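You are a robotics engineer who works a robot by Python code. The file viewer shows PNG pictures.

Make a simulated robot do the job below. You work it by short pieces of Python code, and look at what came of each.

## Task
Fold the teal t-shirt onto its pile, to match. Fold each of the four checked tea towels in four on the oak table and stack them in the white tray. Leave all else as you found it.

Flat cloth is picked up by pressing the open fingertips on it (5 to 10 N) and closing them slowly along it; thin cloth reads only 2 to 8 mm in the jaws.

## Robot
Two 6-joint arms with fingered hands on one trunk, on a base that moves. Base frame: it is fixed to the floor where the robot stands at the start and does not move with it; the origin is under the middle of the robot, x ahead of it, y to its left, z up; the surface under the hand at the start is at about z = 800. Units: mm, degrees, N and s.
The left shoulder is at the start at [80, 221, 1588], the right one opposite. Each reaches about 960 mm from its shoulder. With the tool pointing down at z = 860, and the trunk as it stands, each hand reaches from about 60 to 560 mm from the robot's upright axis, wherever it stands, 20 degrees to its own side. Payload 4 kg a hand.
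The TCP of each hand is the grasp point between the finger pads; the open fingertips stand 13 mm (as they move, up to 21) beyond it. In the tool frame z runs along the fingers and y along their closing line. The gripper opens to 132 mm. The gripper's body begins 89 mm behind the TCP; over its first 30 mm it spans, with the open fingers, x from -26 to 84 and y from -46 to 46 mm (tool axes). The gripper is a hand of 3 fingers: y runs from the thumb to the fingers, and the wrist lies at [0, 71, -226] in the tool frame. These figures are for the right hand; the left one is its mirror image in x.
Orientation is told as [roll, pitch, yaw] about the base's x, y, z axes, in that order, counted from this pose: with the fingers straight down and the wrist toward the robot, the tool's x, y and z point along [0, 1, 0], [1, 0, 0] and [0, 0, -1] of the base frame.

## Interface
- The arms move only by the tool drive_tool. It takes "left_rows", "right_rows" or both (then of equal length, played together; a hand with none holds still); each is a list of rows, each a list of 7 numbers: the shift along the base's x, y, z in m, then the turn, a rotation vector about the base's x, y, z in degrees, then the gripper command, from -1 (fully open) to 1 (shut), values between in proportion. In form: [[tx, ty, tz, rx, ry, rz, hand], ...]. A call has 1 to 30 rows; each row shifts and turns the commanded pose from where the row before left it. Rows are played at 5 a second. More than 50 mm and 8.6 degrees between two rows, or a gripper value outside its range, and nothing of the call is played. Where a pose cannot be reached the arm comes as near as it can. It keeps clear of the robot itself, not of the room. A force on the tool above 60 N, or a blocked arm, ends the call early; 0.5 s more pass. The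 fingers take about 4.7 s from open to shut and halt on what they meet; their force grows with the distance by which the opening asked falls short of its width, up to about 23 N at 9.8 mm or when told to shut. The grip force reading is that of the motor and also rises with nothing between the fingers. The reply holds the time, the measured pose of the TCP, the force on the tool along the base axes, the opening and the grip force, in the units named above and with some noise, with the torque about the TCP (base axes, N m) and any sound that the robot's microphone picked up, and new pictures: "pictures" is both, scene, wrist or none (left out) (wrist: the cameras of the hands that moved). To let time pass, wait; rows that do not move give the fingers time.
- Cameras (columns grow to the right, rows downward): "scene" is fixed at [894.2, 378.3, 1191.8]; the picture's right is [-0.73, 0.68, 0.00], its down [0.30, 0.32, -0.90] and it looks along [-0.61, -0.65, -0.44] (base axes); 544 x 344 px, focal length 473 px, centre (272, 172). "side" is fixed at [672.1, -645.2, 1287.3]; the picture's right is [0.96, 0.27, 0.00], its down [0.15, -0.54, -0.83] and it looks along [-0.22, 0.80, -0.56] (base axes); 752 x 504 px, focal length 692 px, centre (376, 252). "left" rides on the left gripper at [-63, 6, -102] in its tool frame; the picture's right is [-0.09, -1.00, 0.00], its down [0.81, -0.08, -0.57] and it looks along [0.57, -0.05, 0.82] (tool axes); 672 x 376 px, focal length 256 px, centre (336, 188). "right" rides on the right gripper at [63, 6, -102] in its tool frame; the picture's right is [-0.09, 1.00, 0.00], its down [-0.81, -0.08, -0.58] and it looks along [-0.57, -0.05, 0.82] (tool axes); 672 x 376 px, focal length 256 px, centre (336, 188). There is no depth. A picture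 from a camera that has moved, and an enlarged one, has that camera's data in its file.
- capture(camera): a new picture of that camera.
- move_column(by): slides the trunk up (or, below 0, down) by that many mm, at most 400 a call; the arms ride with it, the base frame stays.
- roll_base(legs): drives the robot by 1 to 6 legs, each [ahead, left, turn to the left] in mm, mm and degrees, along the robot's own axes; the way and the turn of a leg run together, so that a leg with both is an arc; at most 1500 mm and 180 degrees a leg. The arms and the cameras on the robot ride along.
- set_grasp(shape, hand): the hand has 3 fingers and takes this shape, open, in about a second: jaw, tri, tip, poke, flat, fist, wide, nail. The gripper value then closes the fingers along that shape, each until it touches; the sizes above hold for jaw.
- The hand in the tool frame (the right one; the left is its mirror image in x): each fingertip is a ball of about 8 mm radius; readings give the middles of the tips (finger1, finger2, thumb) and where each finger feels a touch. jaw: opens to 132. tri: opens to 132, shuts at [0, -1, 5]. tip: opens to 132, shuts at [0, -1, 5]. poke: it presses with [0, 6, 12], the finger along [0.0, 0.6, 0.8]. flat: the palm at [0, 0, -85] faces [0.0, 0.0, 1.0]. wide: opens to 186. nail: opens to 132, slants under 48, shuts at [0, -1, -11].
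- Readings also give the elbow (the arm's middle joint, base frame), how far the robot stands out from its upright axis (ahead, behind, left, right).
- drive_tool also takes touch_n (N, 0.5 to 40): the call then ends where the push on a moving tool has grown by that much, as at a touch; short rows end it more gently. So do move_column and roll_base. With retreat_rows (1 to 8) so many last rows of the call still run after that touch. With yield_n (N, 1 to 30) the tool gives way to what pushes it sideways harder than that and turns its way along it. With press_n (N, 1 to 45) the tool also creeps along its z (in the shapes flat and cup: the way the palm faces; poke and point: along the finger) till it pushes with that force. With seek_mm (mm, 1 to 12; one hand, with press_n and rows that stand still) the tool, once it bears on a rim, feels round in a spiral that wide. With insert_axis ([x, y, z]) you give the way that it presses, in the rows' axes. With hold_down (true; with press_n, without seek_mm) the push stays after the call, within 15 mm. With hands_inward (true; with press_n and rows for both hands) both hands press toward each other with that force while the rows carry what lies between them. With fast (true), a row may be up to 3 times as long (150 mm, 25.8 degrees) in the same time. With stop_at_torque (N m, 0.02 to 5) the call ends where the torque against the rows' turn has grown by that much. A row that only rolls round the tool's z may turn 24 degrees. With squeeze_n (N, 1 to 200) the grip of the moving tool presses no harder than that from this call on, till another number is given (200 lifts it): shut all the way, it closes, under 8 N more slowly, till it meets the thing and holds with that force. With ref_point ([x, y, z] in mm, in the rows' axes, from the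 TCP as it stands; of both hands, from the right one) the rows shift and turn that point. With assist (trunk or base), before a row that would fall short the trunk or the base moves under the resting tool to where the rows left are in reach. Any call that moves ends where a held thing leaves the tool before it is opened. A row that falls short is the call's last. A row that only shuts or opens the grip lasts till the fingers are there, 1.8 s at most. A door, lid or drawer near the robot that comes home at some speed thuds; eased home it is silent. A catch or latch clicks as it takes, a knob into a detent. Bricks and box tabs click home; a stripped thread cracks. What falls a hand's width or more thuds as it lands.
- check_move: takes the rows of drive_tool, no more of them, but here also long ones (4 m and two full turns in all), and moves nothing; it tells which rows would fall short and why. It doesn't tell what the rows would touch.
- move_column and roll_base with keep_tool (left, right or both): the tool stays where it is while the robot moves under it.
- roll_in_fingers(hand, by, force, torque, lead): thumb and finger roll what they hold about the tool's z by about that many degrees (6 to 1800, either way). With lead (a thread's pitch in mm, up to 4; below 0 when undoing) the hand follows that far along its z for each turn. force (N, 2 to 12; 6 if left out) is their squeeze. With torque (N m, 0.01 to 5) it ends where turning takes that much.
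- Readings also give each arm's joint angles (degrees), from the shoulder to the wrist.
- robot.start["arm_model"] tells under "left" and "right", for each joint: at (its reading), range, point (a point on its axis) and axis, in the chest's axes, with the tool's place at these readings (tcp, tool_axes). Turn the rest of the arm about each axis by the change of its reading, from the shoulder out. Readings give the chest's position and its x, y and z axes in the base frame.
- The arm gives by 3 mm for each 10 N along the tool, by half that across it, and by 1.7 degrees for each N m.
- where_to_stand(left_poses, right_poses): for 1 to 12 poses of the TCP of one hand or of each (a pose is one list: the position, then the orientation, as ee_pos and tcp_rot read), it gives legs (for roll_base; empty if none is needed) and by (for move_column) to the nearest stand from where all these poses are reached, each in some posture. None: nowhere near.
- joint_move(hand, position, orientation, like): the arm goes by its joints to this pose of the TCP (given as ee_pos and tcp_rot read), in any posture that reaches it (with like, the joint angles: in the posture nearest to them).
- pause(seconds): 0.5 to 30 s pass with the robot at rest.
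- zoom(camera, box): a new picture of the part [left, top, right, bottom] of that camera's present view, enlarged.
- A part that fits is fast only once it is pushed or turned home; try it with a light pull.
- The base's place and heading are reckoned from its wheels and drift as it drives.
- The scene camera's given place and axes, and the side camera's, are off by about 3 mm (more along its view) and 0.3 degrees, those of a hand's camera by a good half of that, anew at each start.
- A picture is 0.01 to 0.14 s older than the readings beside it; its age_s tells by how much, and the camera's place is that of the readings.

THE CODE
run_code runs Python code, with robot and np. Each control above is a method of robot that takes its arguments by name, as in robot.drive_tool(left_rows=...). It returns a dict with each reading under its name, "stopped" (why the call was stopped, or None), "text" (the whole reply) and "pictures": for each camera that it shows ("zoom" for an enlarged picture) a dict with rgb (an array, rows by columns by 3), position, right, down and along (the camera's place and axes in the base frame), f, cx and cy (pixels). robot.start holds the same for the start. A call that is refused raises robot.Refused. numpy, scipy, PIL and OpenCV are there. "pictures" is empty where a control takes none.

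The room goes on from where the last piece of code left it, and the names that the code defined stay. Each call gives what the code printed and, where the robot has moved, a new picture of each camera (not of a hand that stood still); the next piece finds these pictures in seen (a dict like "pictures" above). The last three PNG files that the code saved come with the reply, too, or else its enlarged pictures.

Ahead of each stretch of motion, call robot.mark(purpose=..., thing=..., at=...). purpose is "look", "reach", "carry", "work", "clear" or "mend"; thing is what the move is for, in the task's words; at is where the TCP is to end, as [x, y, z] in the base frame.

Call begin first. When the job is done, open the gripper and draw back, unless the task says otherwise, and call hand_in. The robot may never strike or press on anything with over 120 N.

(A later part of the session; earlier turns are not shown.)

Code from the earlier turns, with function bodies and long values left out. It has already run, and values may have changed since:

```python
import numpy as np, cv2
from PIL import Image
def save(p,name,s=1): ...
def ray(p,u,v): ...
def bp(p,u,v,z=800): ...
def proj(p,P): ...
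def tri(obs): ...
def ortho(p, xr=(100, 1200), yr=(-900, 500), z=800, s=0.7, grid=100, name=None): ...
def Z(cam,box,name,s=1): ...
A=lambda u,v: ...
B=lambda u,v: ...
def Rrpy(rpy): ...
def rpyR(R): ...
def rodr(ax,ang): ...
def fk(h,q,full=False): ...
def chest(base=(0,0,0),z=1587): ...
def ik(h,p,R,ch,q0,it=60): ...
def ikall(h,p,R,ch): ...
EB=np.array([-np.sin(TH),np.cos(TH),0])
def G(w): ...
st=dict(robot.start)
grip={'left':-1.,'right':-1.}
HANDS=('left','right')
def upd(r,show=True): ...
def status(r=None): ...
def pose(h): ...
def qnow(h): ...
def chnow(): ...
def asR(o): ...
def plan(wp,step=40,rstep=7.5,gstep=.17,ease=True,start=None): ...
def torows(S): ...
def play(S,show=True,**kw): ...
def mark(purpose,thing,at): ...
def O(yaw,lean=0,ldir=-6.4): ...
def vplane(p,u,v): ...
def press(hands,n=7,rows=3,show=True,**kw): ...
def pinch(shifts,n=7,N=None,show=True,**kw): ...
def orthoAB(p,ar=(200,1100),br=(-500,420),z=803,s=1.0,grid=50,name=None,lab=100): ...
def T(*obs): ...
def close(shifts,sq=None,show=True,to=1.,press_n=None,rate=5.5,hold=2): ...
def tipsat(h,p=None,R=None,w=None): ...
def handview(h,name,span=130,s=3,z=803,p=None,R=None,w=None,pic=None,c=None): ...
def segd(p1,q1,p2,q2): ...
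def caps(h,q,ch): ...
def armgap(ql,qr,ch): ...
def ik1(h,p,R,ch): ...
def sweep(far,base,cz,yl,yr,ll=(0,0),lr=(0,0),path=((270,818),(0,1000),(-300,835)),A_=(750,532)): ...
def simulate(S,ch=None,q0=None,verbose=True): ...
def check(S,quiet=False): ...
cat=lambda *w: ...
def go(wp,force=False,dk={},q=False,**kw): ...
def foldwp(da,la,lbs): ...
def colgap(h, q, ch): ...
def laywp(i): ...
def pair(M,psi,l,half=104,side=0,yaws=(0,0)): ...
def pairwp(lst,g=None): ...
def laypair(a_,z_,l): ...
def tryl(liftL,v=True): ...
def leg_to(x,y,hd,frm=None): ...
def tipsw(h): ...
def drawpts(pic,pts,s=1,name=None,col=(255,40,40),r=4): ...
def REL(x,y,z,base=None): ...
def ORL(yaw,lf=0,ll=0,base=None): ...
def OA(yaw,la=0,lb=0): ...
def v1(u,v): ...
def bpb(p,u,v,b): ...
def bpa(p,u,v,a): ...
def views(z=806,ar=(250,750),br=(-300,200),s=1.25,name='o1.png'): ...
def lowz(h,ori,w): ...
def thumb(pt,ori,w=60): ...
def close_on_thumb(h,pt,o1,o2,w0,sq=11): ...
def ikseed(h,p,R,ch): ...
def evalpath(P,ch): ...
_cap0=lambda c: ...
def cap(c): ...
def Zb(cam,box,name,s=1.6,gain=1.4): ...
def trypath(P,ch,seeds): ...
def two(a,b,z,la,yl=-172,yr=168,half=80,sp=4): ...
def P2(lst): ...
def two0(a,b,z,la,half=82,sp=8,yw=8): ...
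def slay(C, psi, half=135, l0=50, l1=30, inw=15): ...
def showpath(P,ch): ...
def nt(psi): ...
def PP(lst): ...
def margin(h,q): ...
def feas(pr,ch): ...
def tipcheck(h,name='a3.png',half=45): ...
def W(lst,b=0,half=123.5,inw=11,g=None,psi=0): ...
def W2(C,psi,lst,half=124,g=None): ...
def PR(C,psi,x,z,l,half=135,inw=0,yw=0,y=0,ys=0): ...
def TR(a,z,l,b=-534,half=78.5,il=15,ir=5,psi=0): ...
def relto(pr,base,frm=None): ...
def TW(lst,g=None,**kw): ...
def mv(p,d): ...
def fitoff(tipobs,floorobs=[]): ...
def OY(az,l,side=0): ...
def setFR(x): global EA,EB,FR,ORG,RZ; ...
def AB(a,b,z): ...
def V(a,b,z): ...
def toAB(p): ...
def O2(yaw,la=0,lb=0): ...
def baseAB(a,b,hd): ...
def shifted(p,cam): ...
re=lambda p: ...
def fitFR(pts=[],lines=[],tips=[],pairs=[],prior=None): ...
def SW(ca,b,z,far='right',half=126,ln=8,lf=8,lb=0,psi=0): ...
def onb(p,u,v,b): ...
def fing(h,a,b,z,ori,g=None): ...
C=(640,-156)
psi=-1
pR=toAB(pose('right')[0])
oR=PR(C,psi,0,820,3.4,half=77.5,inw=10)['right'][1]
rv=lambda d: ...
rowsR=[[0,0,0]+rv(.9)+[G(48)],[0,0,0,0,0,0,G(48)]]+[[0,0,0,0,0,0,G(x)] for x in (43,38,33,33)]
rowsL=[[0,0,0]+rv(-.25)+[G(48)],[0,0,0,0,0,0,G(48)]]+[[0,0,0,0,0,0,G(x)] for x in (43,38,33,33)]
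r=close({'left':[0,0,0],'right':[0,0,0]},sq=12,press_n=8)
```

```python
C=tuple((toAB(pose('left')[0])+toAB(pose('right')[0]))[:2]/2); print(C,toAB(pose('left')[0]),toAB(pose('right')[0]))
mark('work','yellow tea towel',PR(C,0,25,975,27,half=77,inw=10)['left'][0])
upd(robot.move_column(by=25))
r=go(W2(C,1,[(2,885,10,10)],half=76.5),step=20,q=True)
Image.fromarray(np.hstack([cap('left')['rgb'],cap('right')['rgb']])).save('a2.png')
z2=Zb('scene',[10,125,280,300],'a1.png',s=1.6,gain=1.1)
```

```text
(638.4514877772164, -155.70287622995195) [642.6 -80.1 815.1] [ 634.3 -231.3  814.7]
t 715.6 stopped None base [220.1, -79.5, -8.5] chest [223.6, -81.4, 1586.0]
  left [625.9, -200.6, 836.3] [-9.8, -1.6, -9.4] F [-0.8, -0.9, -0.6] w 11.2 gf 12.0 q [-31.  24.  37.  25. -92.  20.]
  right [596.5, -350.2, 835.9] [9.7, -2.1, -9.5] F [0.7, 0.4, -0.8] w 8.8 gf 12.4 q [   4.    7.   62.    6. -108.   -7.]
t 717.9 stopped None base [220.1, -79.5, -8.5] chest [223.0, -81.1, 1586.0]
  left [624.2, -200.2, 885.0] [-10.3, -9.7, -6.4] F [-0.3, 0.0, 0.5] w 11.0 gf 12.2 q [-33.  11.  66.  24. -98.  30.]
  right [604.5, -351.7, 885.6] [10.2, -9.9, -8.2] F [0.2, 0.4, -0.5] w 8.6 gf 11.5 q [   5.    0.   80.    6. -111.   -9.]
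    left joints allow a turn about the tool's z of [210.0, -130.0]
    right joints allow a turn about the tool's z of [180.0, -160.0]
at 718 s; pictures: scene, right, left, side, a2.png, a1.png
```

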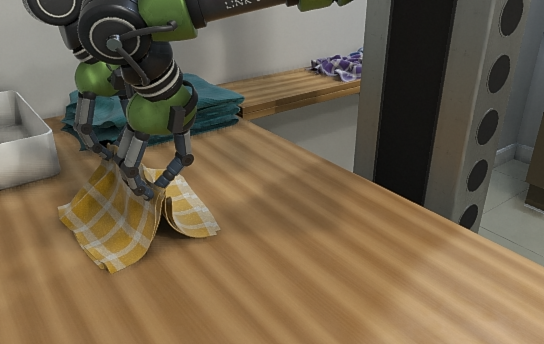

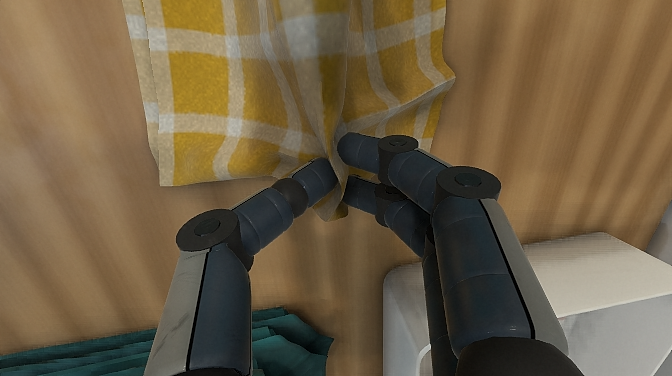

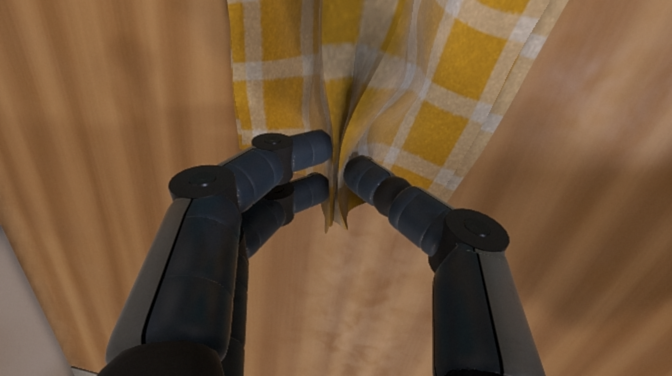

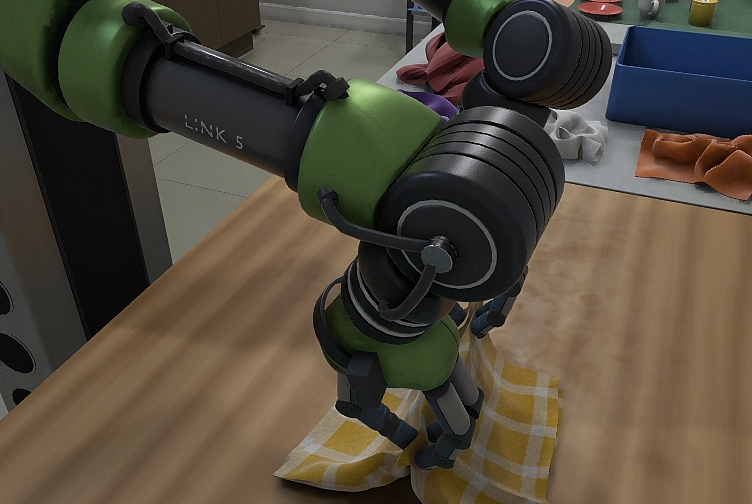

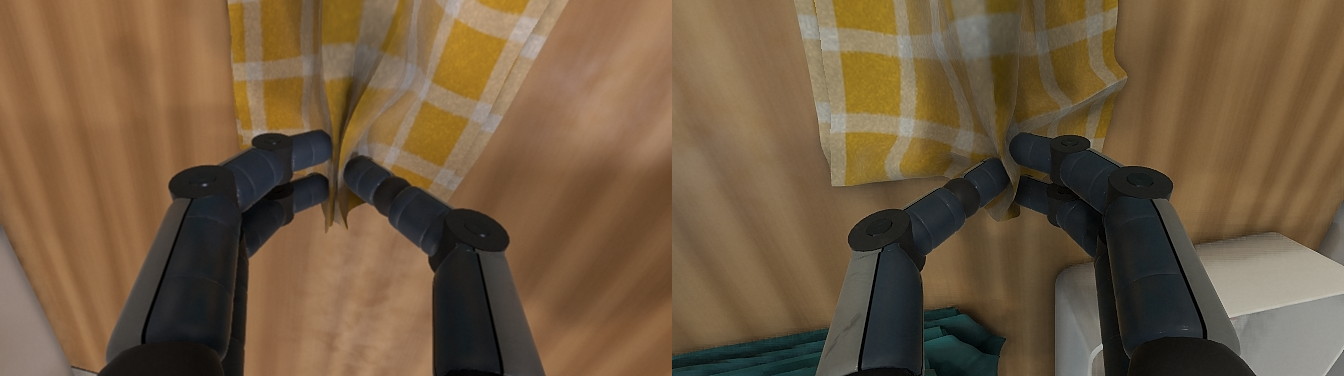

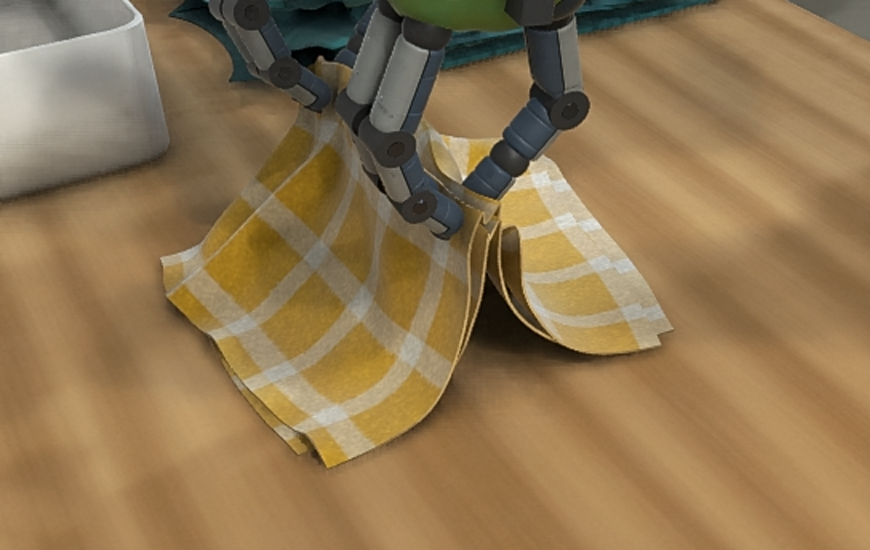

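```python
ST=(232,-285,-20)
car=relto(TR(765,1120,50,b=-538,half=77),baseAB(*ST))
print({h:toAB(car[h][0]).round() for h in HANDS})
w=cat(W2(C,0,[(6,945,21,10),(28,985,30,10)],half=76.7),{h:[(car[h][0],car[h][1],None)] for h in HANDS})
mark('carry','yellow tea towel',TR(779,838,15,b=-538,half=77)['left'][0])
r=go(w,step=28,q=True)
z2=Zb('scene',[0,0,300,260],'a1.png',s=1.4,gain=1.1)
```

```text
{'left': array([ 781.,  -66., 1120.]), 'right': array([ 817., -216., 1120.])}
t 721.8 stopped None base [220.1, -79.5, -8.5] chest [223.1, -81.0, 1586.0]
  left [766.6, -207.6, 1119.5] [-20.2, -49.5, 14.7] F [-0.6, -1.2, 1.4] w 10.6 gf 12.2 q [-35.   7. 105.   2. -95.  44.]
  right [780.0, -360.5, 1119.8] [6.8, -50.0, 2.0] F [-0.5, 1.9, 0.1] w 6.3 gf 12.2 q [   4.    4.  110.    8. -105.  -16.]
    left joints allow a turn about the tool's z of [220.0, -100.0]
    right joints allow a turn about the tool's z of [190.0, -140.0]
at 722 s; pictures: scene, right, left, side, a1.png
```

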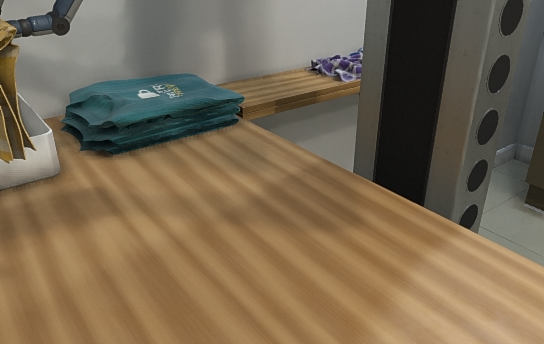

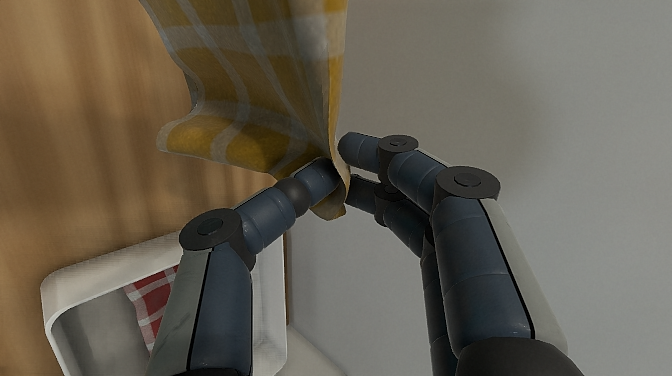

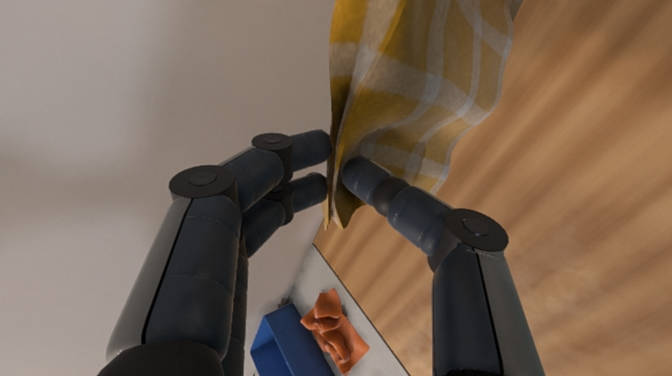

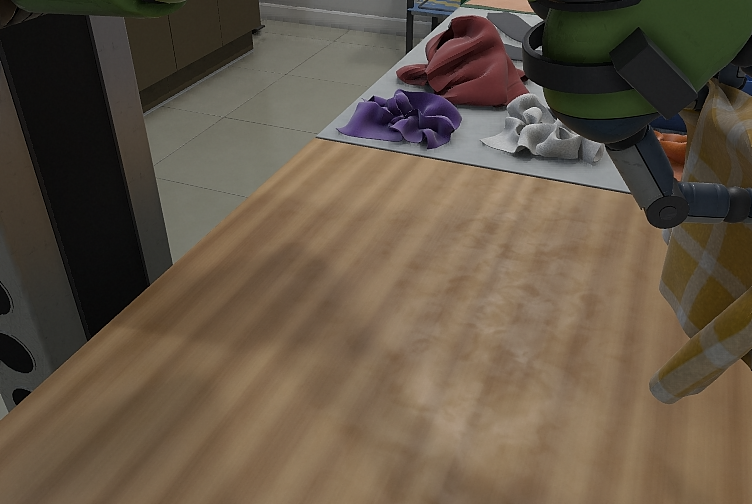

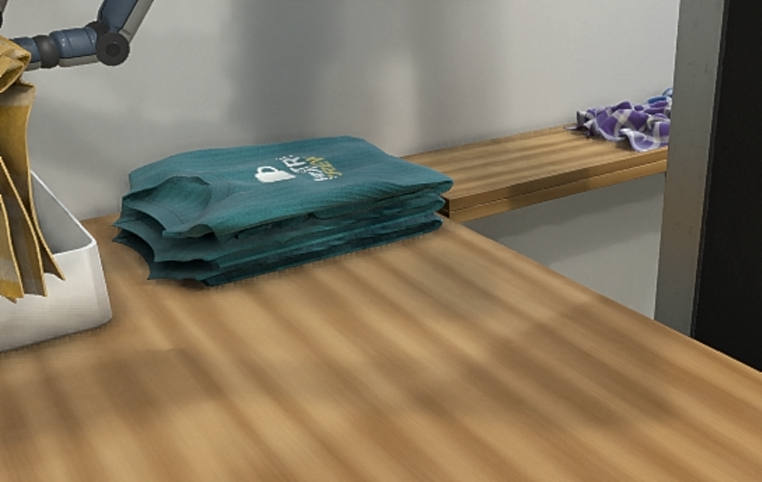

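```python
zs=Zb('side',[600,160,752,420],'a1.png',s=1.6,gain=1.8)
zr=Zb('right',[120,0,380,230],'a2.png',s=1.5,gain=1.8)
zc=Zb('scene',[0,0,90,180],'a3.png',s=1.6,gain=1.3)
```

```text
at 723 s; pictures: a1.png, a2.png, a3.png
```

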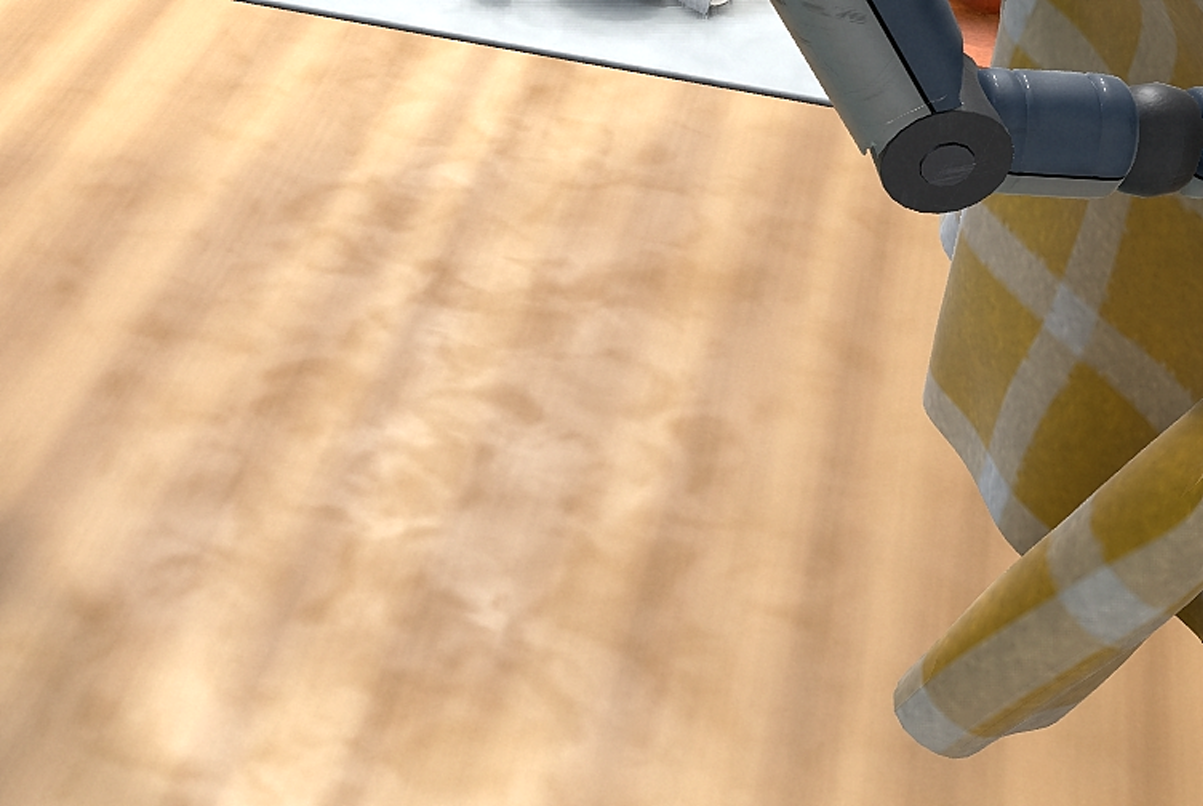

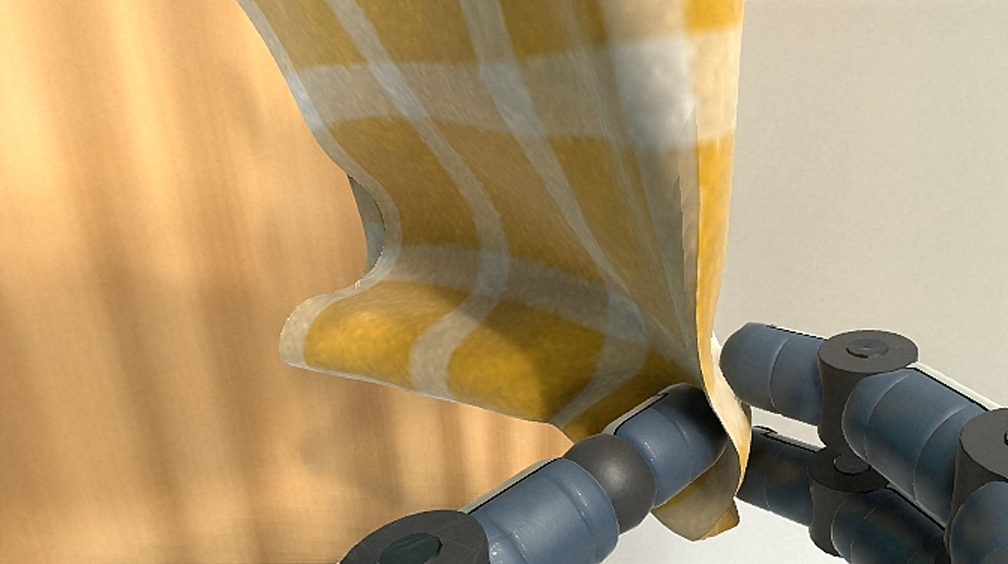

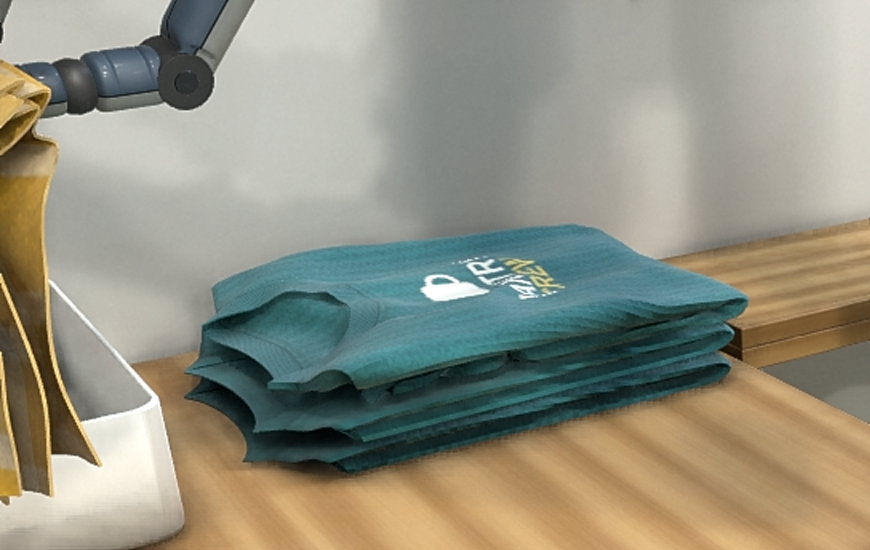

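```python
print(T((zs,925,748),(zr,284,358)))
print(T((zs,1050,724),(zr,360,285)))
pl=cap('left'); print(T((zc,100,463),(pl,437,191)), T((zs,925,410),(pl,505,100)))
for h in HANDS: print(toAB(pose(h)[0]))
```

```text
(array([ 789.1, -221.3,  970.5]), [(-11.2, -0.4), (8.0, -1.1)])
(array([ 814.1, -201.3,  967.5]), [(-4.0, 0.3), (2.6, -0.3)])
(array([777.6, -37.3, 992.2]), [(-3.6, -0.2), (1.0, 0.9)]) (array([ 781.7, -118.3,  979.4]), [(-8.9, 0.7), (-2.8, -0.9)])
[ 781.4  -66.  1119.5]
[ 816.7 -215.4 1119.8]
at 723 s; pictures: none, as the robot has not moved
```

```python
leg=leg_to(*baseAB(*ST)); print(leg)
r=upd(robot.roll_base(legs=[leg])); print([l for l in r['text'].split('\n') if 'cut' in l or 'bump' in l or 'sound' in l])
upd(robot.move_column(by=1530-st['chest position'][2]))
pl=cap('left'); pr=cap('right')
Image.fromarray(np.hstack([orthoAB(p,z=890,ar=(620,1040),br=(-760,-320),s=1.5,lab=50) for p in (pl,pr)])).save('a2.png')
Image.fromarray(np.hstack([orthoAB(p,z=815,ar=(620,1040),br=(-760,-320),s=1.5,lab=50) for p in (pl,pr)])).save('a1.png')
```

```text
[41.96824832814327, -264.4583989681509, -13.38786375562865]
t 726.0 stopped None base [182.8, -355.8, -22.5] chest [188.4, -357.2, 1586.0]
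  left [684.8, -612.3, 1119.2] [-20.1, -49.5, 0.5] F [-0.9, -1.2, 1.9] w 10.6 gf 11.9 q [-35.   7. 105.   2. -95.  44.]
  right [660.6, -763.8, 1119.3] [7.0, -50.0, -12.3] F [0.4, 2.2, 0.4] w 5.6 gf 12.0 q [   4.    4.  110.    8. -105.  -16.]
[]
t 727.3 stopped None base [182.8, -355.7, -22.5] chest [189.3, -355.0, 1530.1]
  left [685.3, -610.4, 1063.8] [-20.3, -49.4, 0.6] F [-1.4, -1.5, 1.8] w 10.6 gf 11.8 q [-35.   7. 105.   2. -95.  44.]
  right [661.5, -762.4, 1064.2] [6.8, -50.0, -12.2] F [-0.2, 2.4, 0.6] w 5.6 gf 11.6 q [   4.    4.  110.    8. -105.  -16.]
at 727 s; pictures: scene, right, left, side, a2.png, a1.png
```

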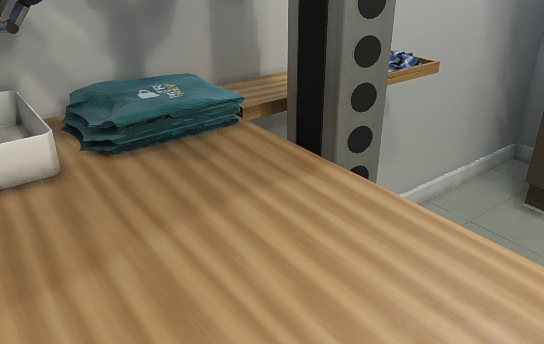

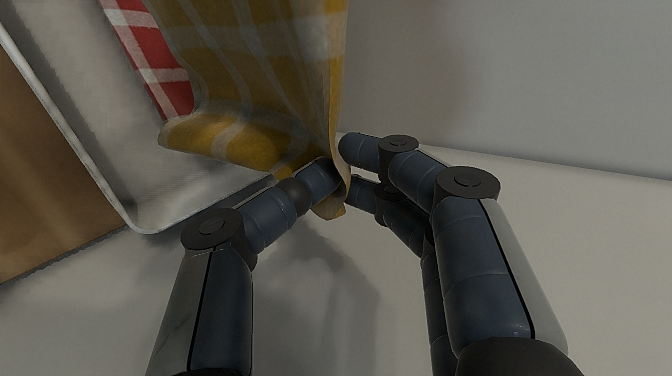

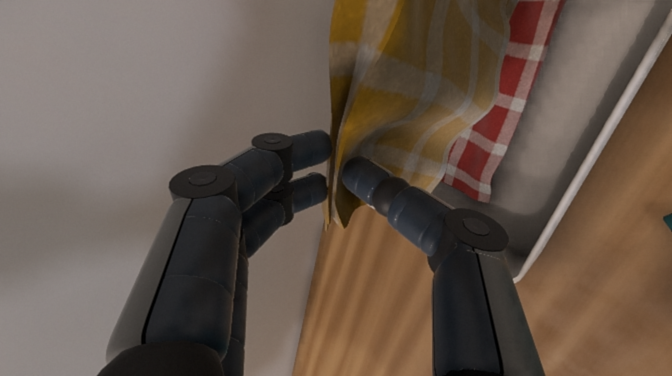

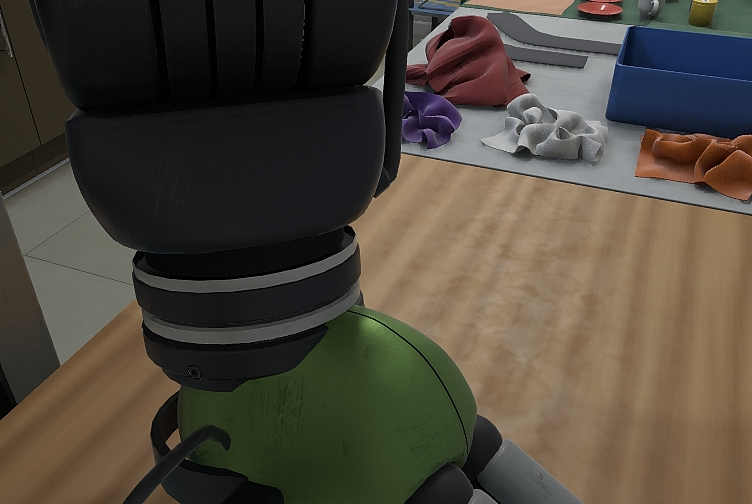

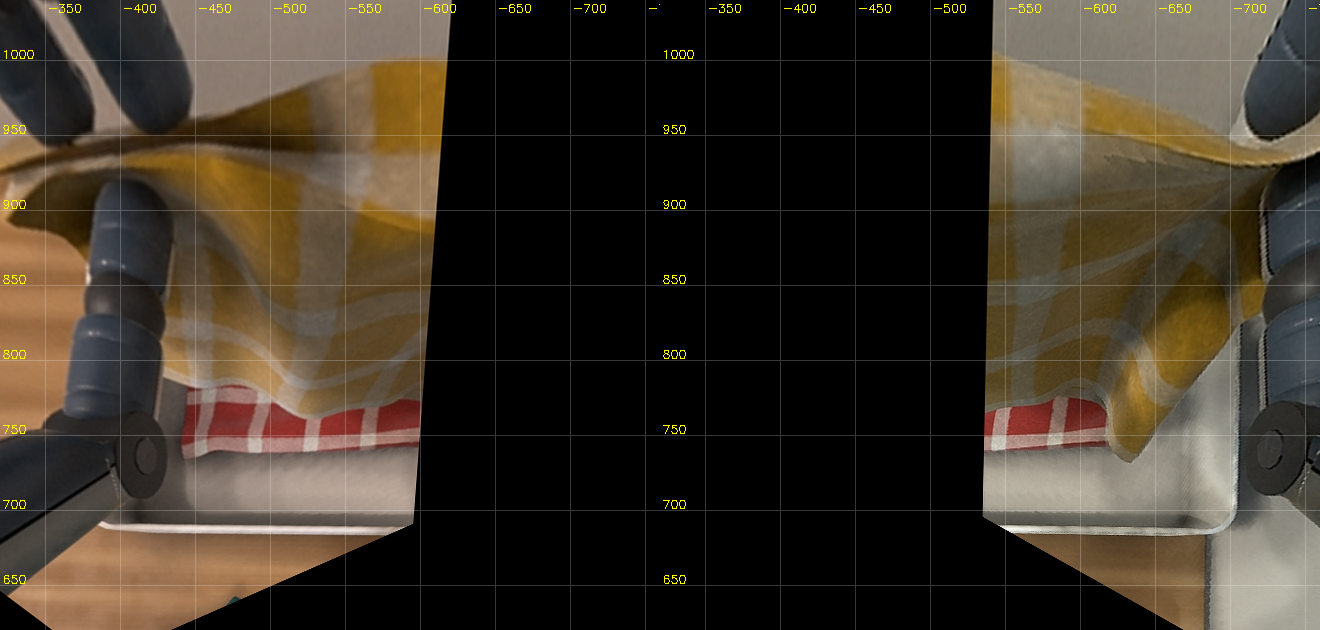

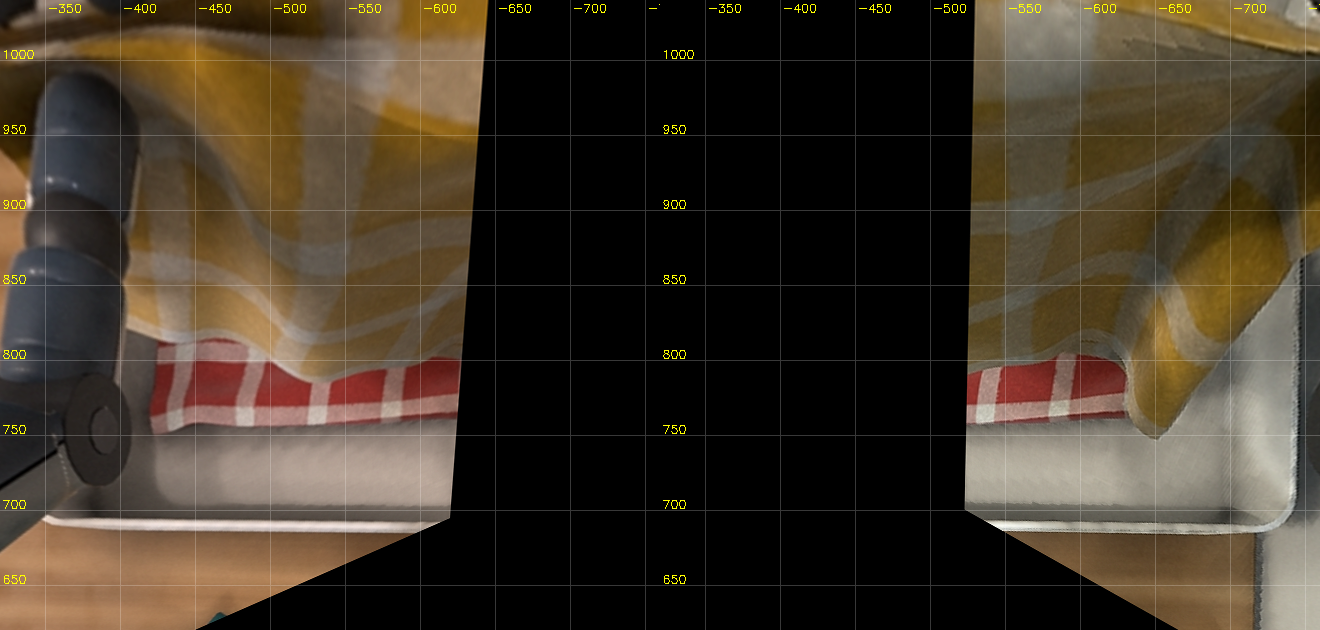

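```python
kw=dict(half=76.8,b=-542)
r=go(TW([(815,1025,47),(885,990,46),(900,978,46)],**kw),step=22,q=True)
Image.fromarray(np.hstack([cap('left')['rgb'],cap('right')['rgb']])).save('a2.png')
```

```text
t 730.6 stopped None base [182.8, -355.7, -22.5] chest [190.7, -355.2, 1530.0]
  left [826.4, -619.9, 977.3] [-19.0, -45.5, -0.3] F [-0.8, -1.1, 1.9] w 10.6 gf 12.8 q [-22.  23.  70.   8. -80.  30.]
  right [803.9, -771.5, 977.2] [6.3, -45.9, -11.0] F [0.1, 2.0, 0.6] w 5.6 gf 12.2 q [ -2.  26.  66.   6. -87. -13.]
    left joints allow a turn about the tool's z of [220.0, -120.0]
    right joints allow a turn about the tool's z of [190.0, -150.0]
at 731 s; pictures: scene, right, left, side, a2.png
```

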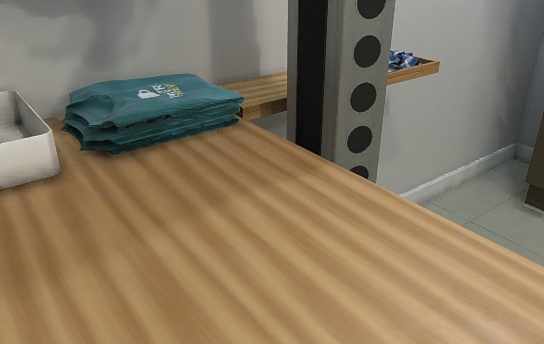

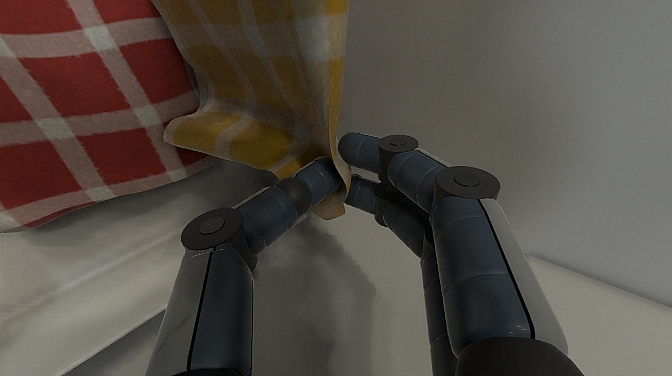

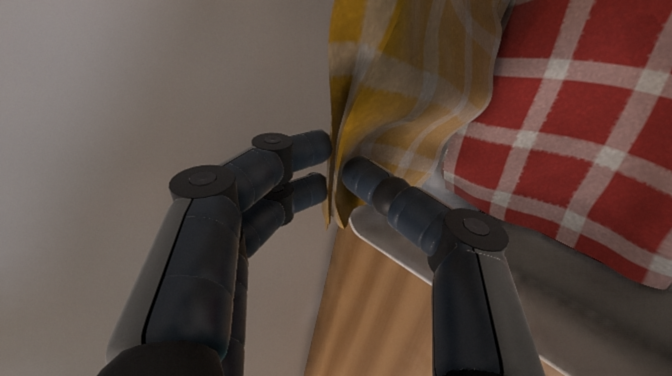

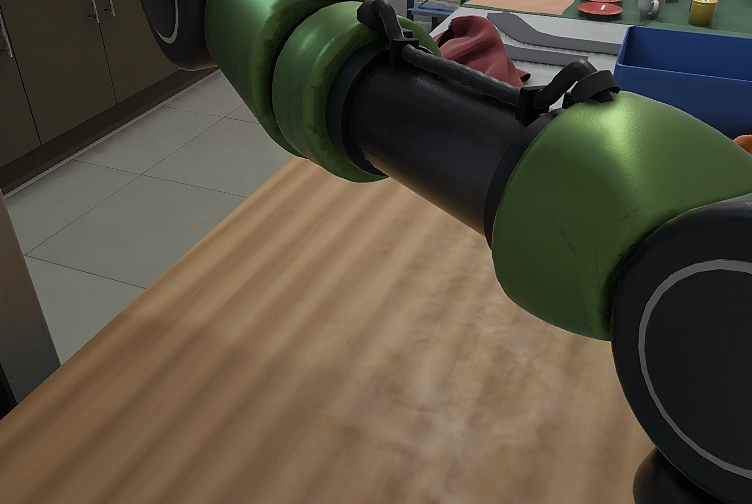

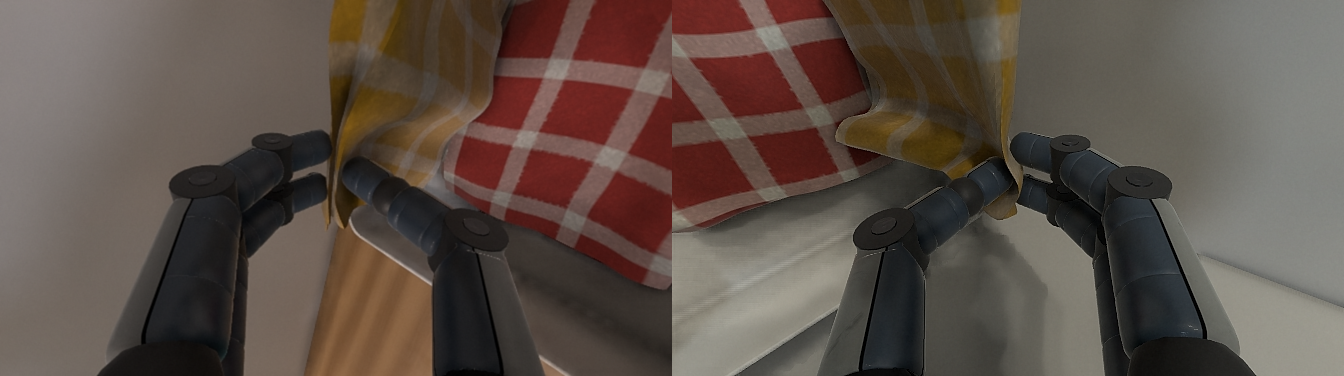

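```python
r=go(TW([(910,971,46),(886,951,41),(840,903,30),(790,852,17),(779,842,15)],**kw),step=16,q=True)
pl=cap('left'); pr=cap('right')
Image.fromarray(np.hstack([pl['rgb'],pr['rgb']])).save('a2.png')
Image.fromarray(np.hstack([orthoAB(p,z=828,ar=(680,980),br=(-720,-370),s=1.9,lab=50) for p in (pl,pr)])).save('a1.png')
```

```text
t 734.9 stopped None base [182.8, -355.7, -22.5] chest [190.6, -355.2, 1530.0]
  left [707.0, -602.3, 842.0] [-15.5, -14.9, -6.1] F [-0.2, -0.8, 0.7] w 10.6 gf 12.4 q [-21.  29.  42.  25. -85.  25.]
  right [683.7, -754.3, 842.5] [5.3, -14.9, -9.1] F [0.6, 0.5, -0.2] w 5.2 gf 11.9 q [ -2.  34.  35.  -1. -94. -13.]
    left joints allow a turn about the tool's z of [200.0, -120.0]
    right joints allow a turn about the tool's z of [180.0, -150.0]
at 735 s; pictures: scene, right, left, side, a2.png, a1.png
```

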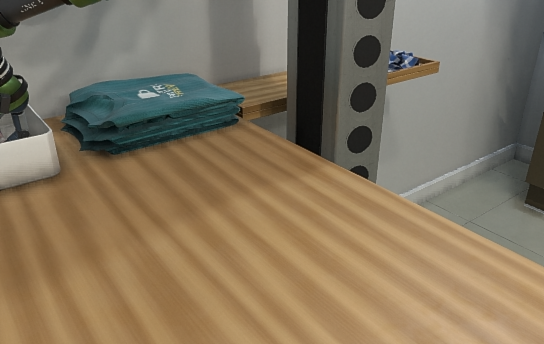

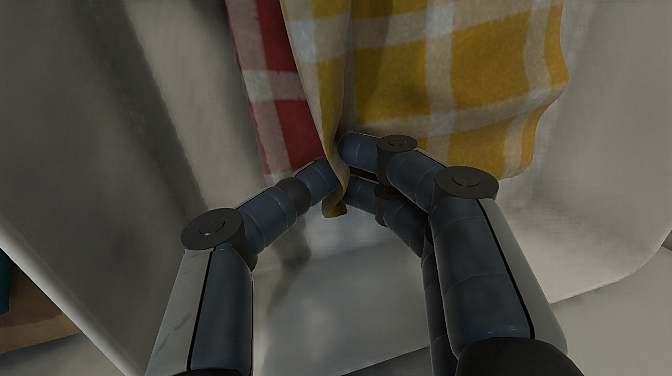

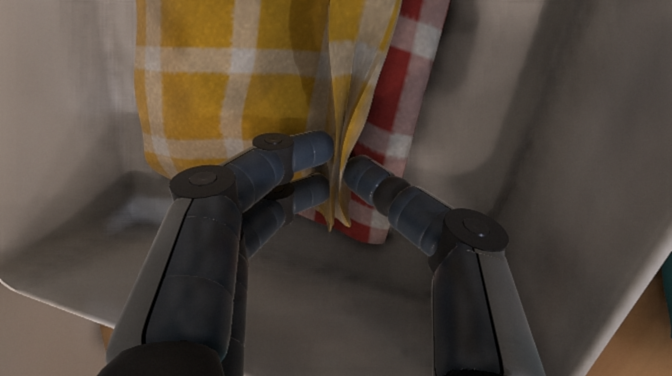

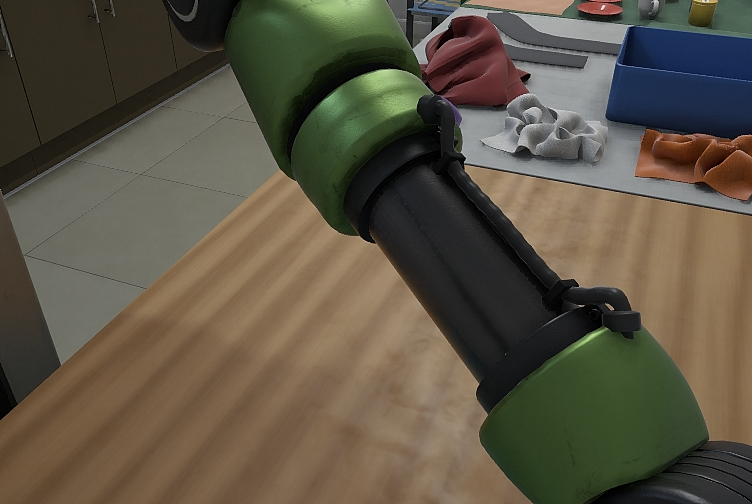

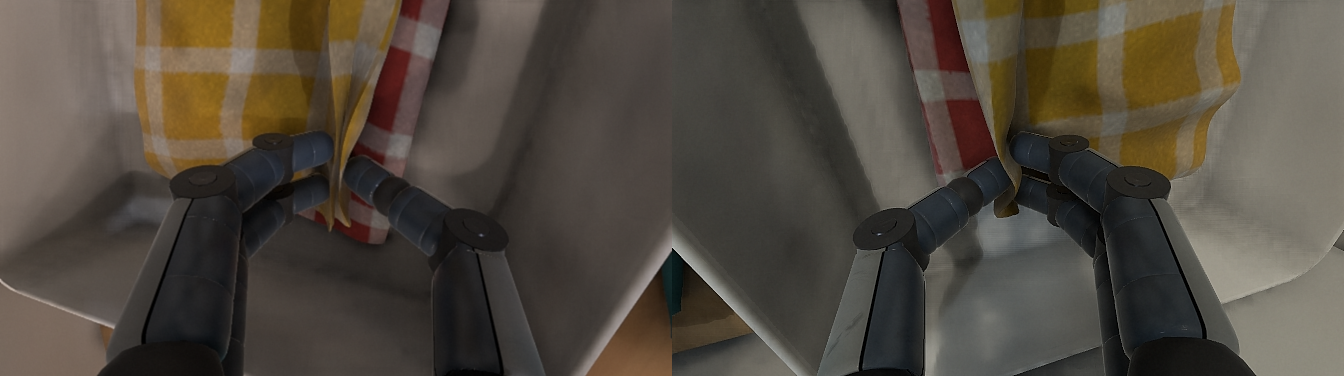

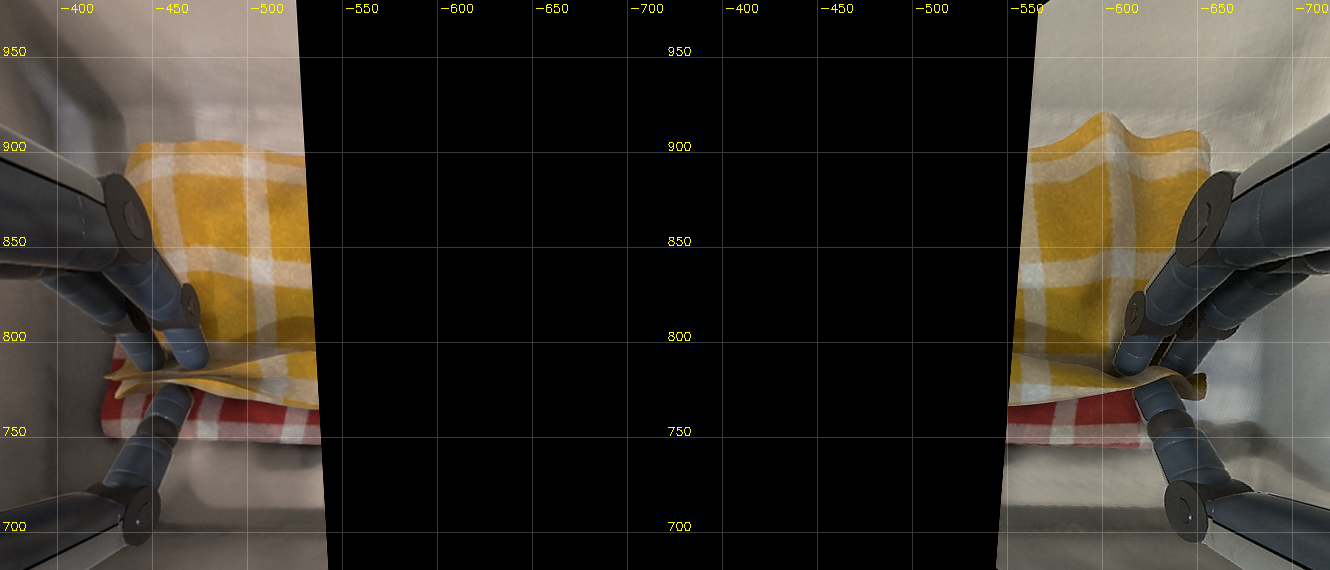

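```python
mark('clear','yellow tea towel',TR(745,990,34,**kw)['left'][0])
w=cat(TW([(778,842,15)],g=G(22),**kw),TW([(769,852,14),(767,875,15),(752,915,20),(745,990,34)],g=G(22),**kw))
r=go(w,step=18,q=True)
pl=cap('left'); pr=cap('right')
Image.fromarray(np.hstack([pl['rgb'],pr['rgb']])).save('a2.png')
Image.fromarray(np.hstack([orthoAB(p,z=828,ar=(680,980),br=(-720,-370),s=1.9,lab=50) for p in (pl,pr)])).save('a1.png')
```

```text
t 738.0 stopped None base [182.8, -355.7, -22.5] chest [189.7, -355.0, 1530.0]
  left [673.1, -597.3, 989.9] [-16.9, -33.3, -3.3] F [-0.3, 0.3, 1.0] w 23.0 gf 0.0 q [-30.   9.  94.  14. -99.  42.]
  right [650.5, -749.8, 989.9] [5.8, -34.1, -10.0] F [-0.1, 0.7, 0.0] w 21.4 gf 0.0 q [   1.    9.   96.    3. -112.  -16.]
    left joints allow a turn about the tool's z of [220.0, -110.0]
    right joints allow a turn about the tool's z of [190.0, -150.0]
at 738 s; pictures: scene, right, left, side, a2.png, a1.png
```

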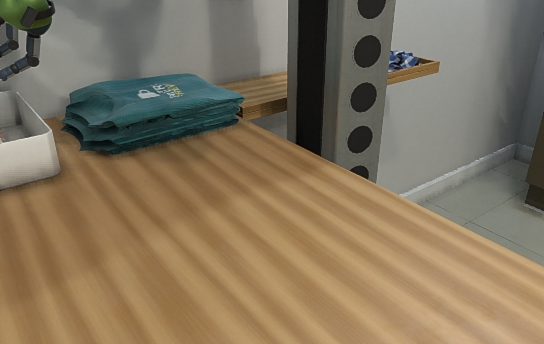

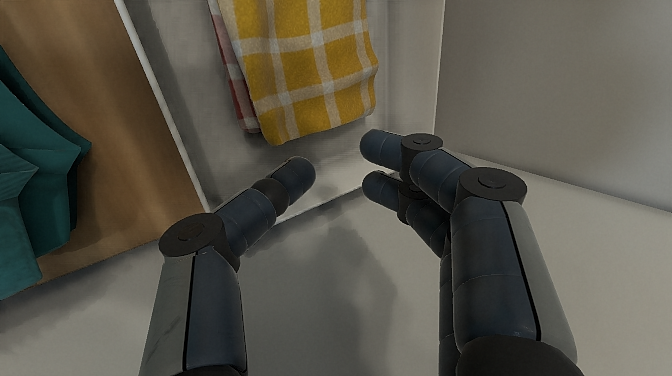

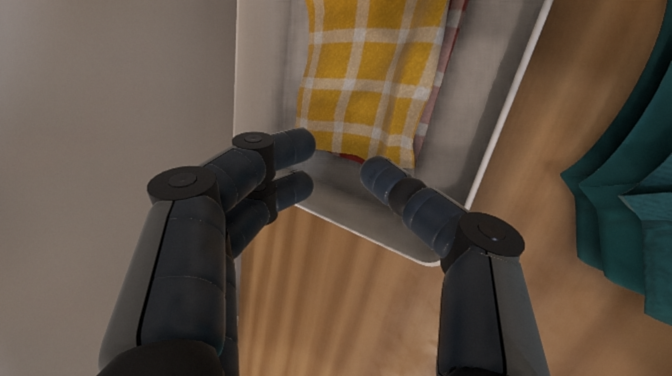

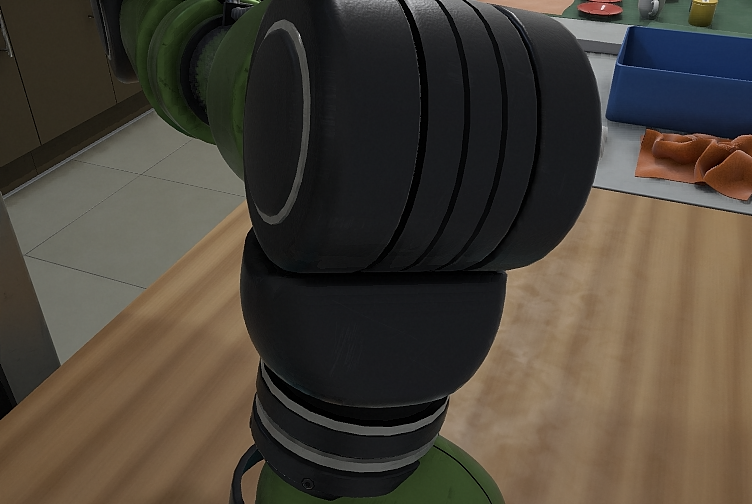

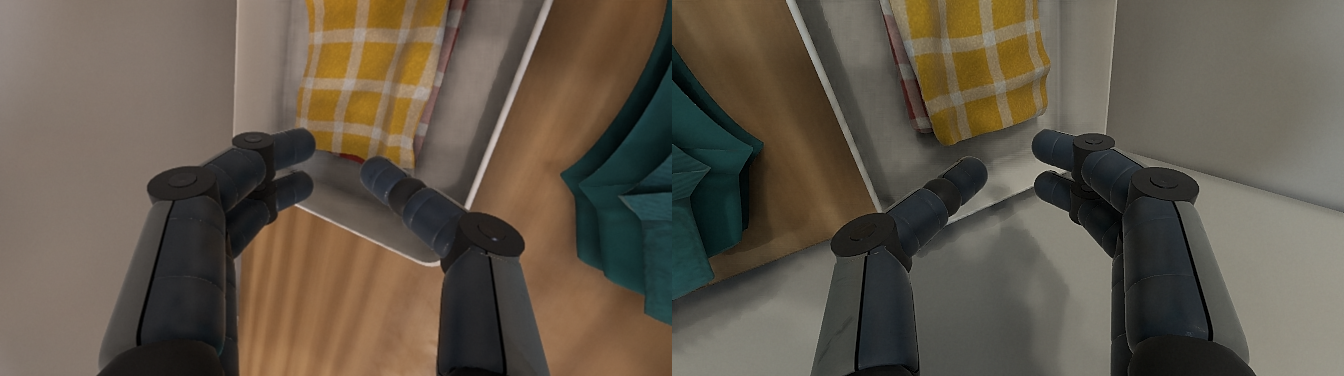

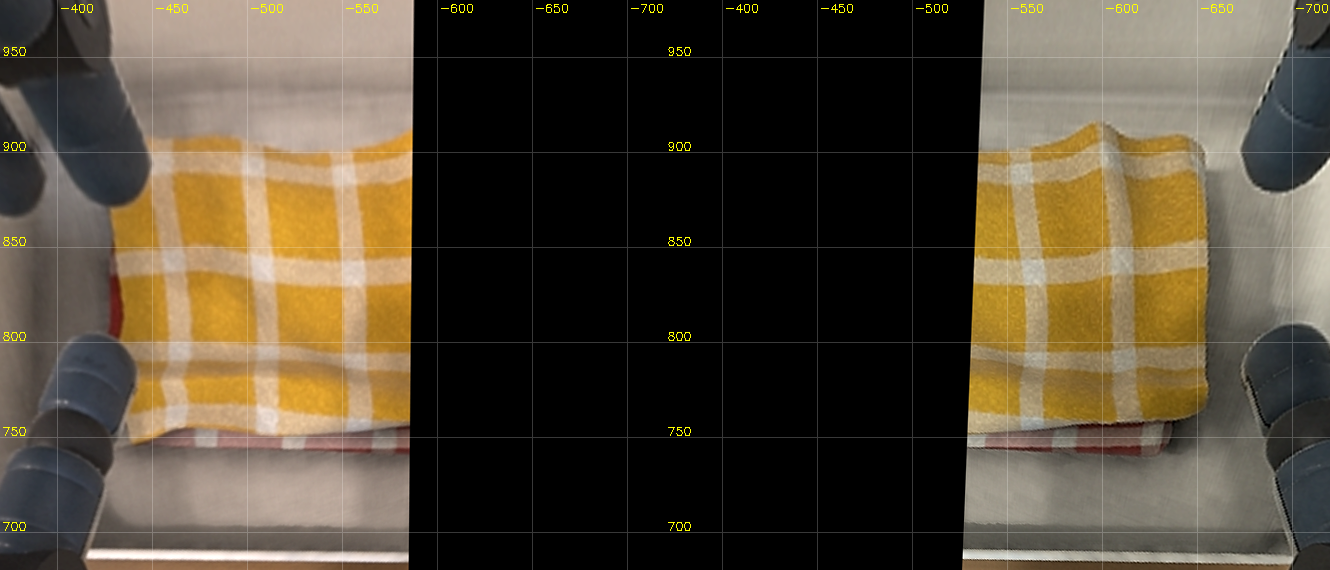

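```python
zr=Zb('right',[190,0,410,160],'a1.png',s=1.5,gain=1.8)
zl=Zb('left',[270,0,490,190],'a2.png',s=1.5,gain=1.8)
print(T((zr,0,0),(zl,0,0)) if 0 else '')
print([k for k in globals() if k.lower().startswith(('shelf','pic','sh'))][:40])
```

```text
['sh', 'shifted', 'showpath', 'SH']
at 738 s; pictures: a1.png, a2.png
```

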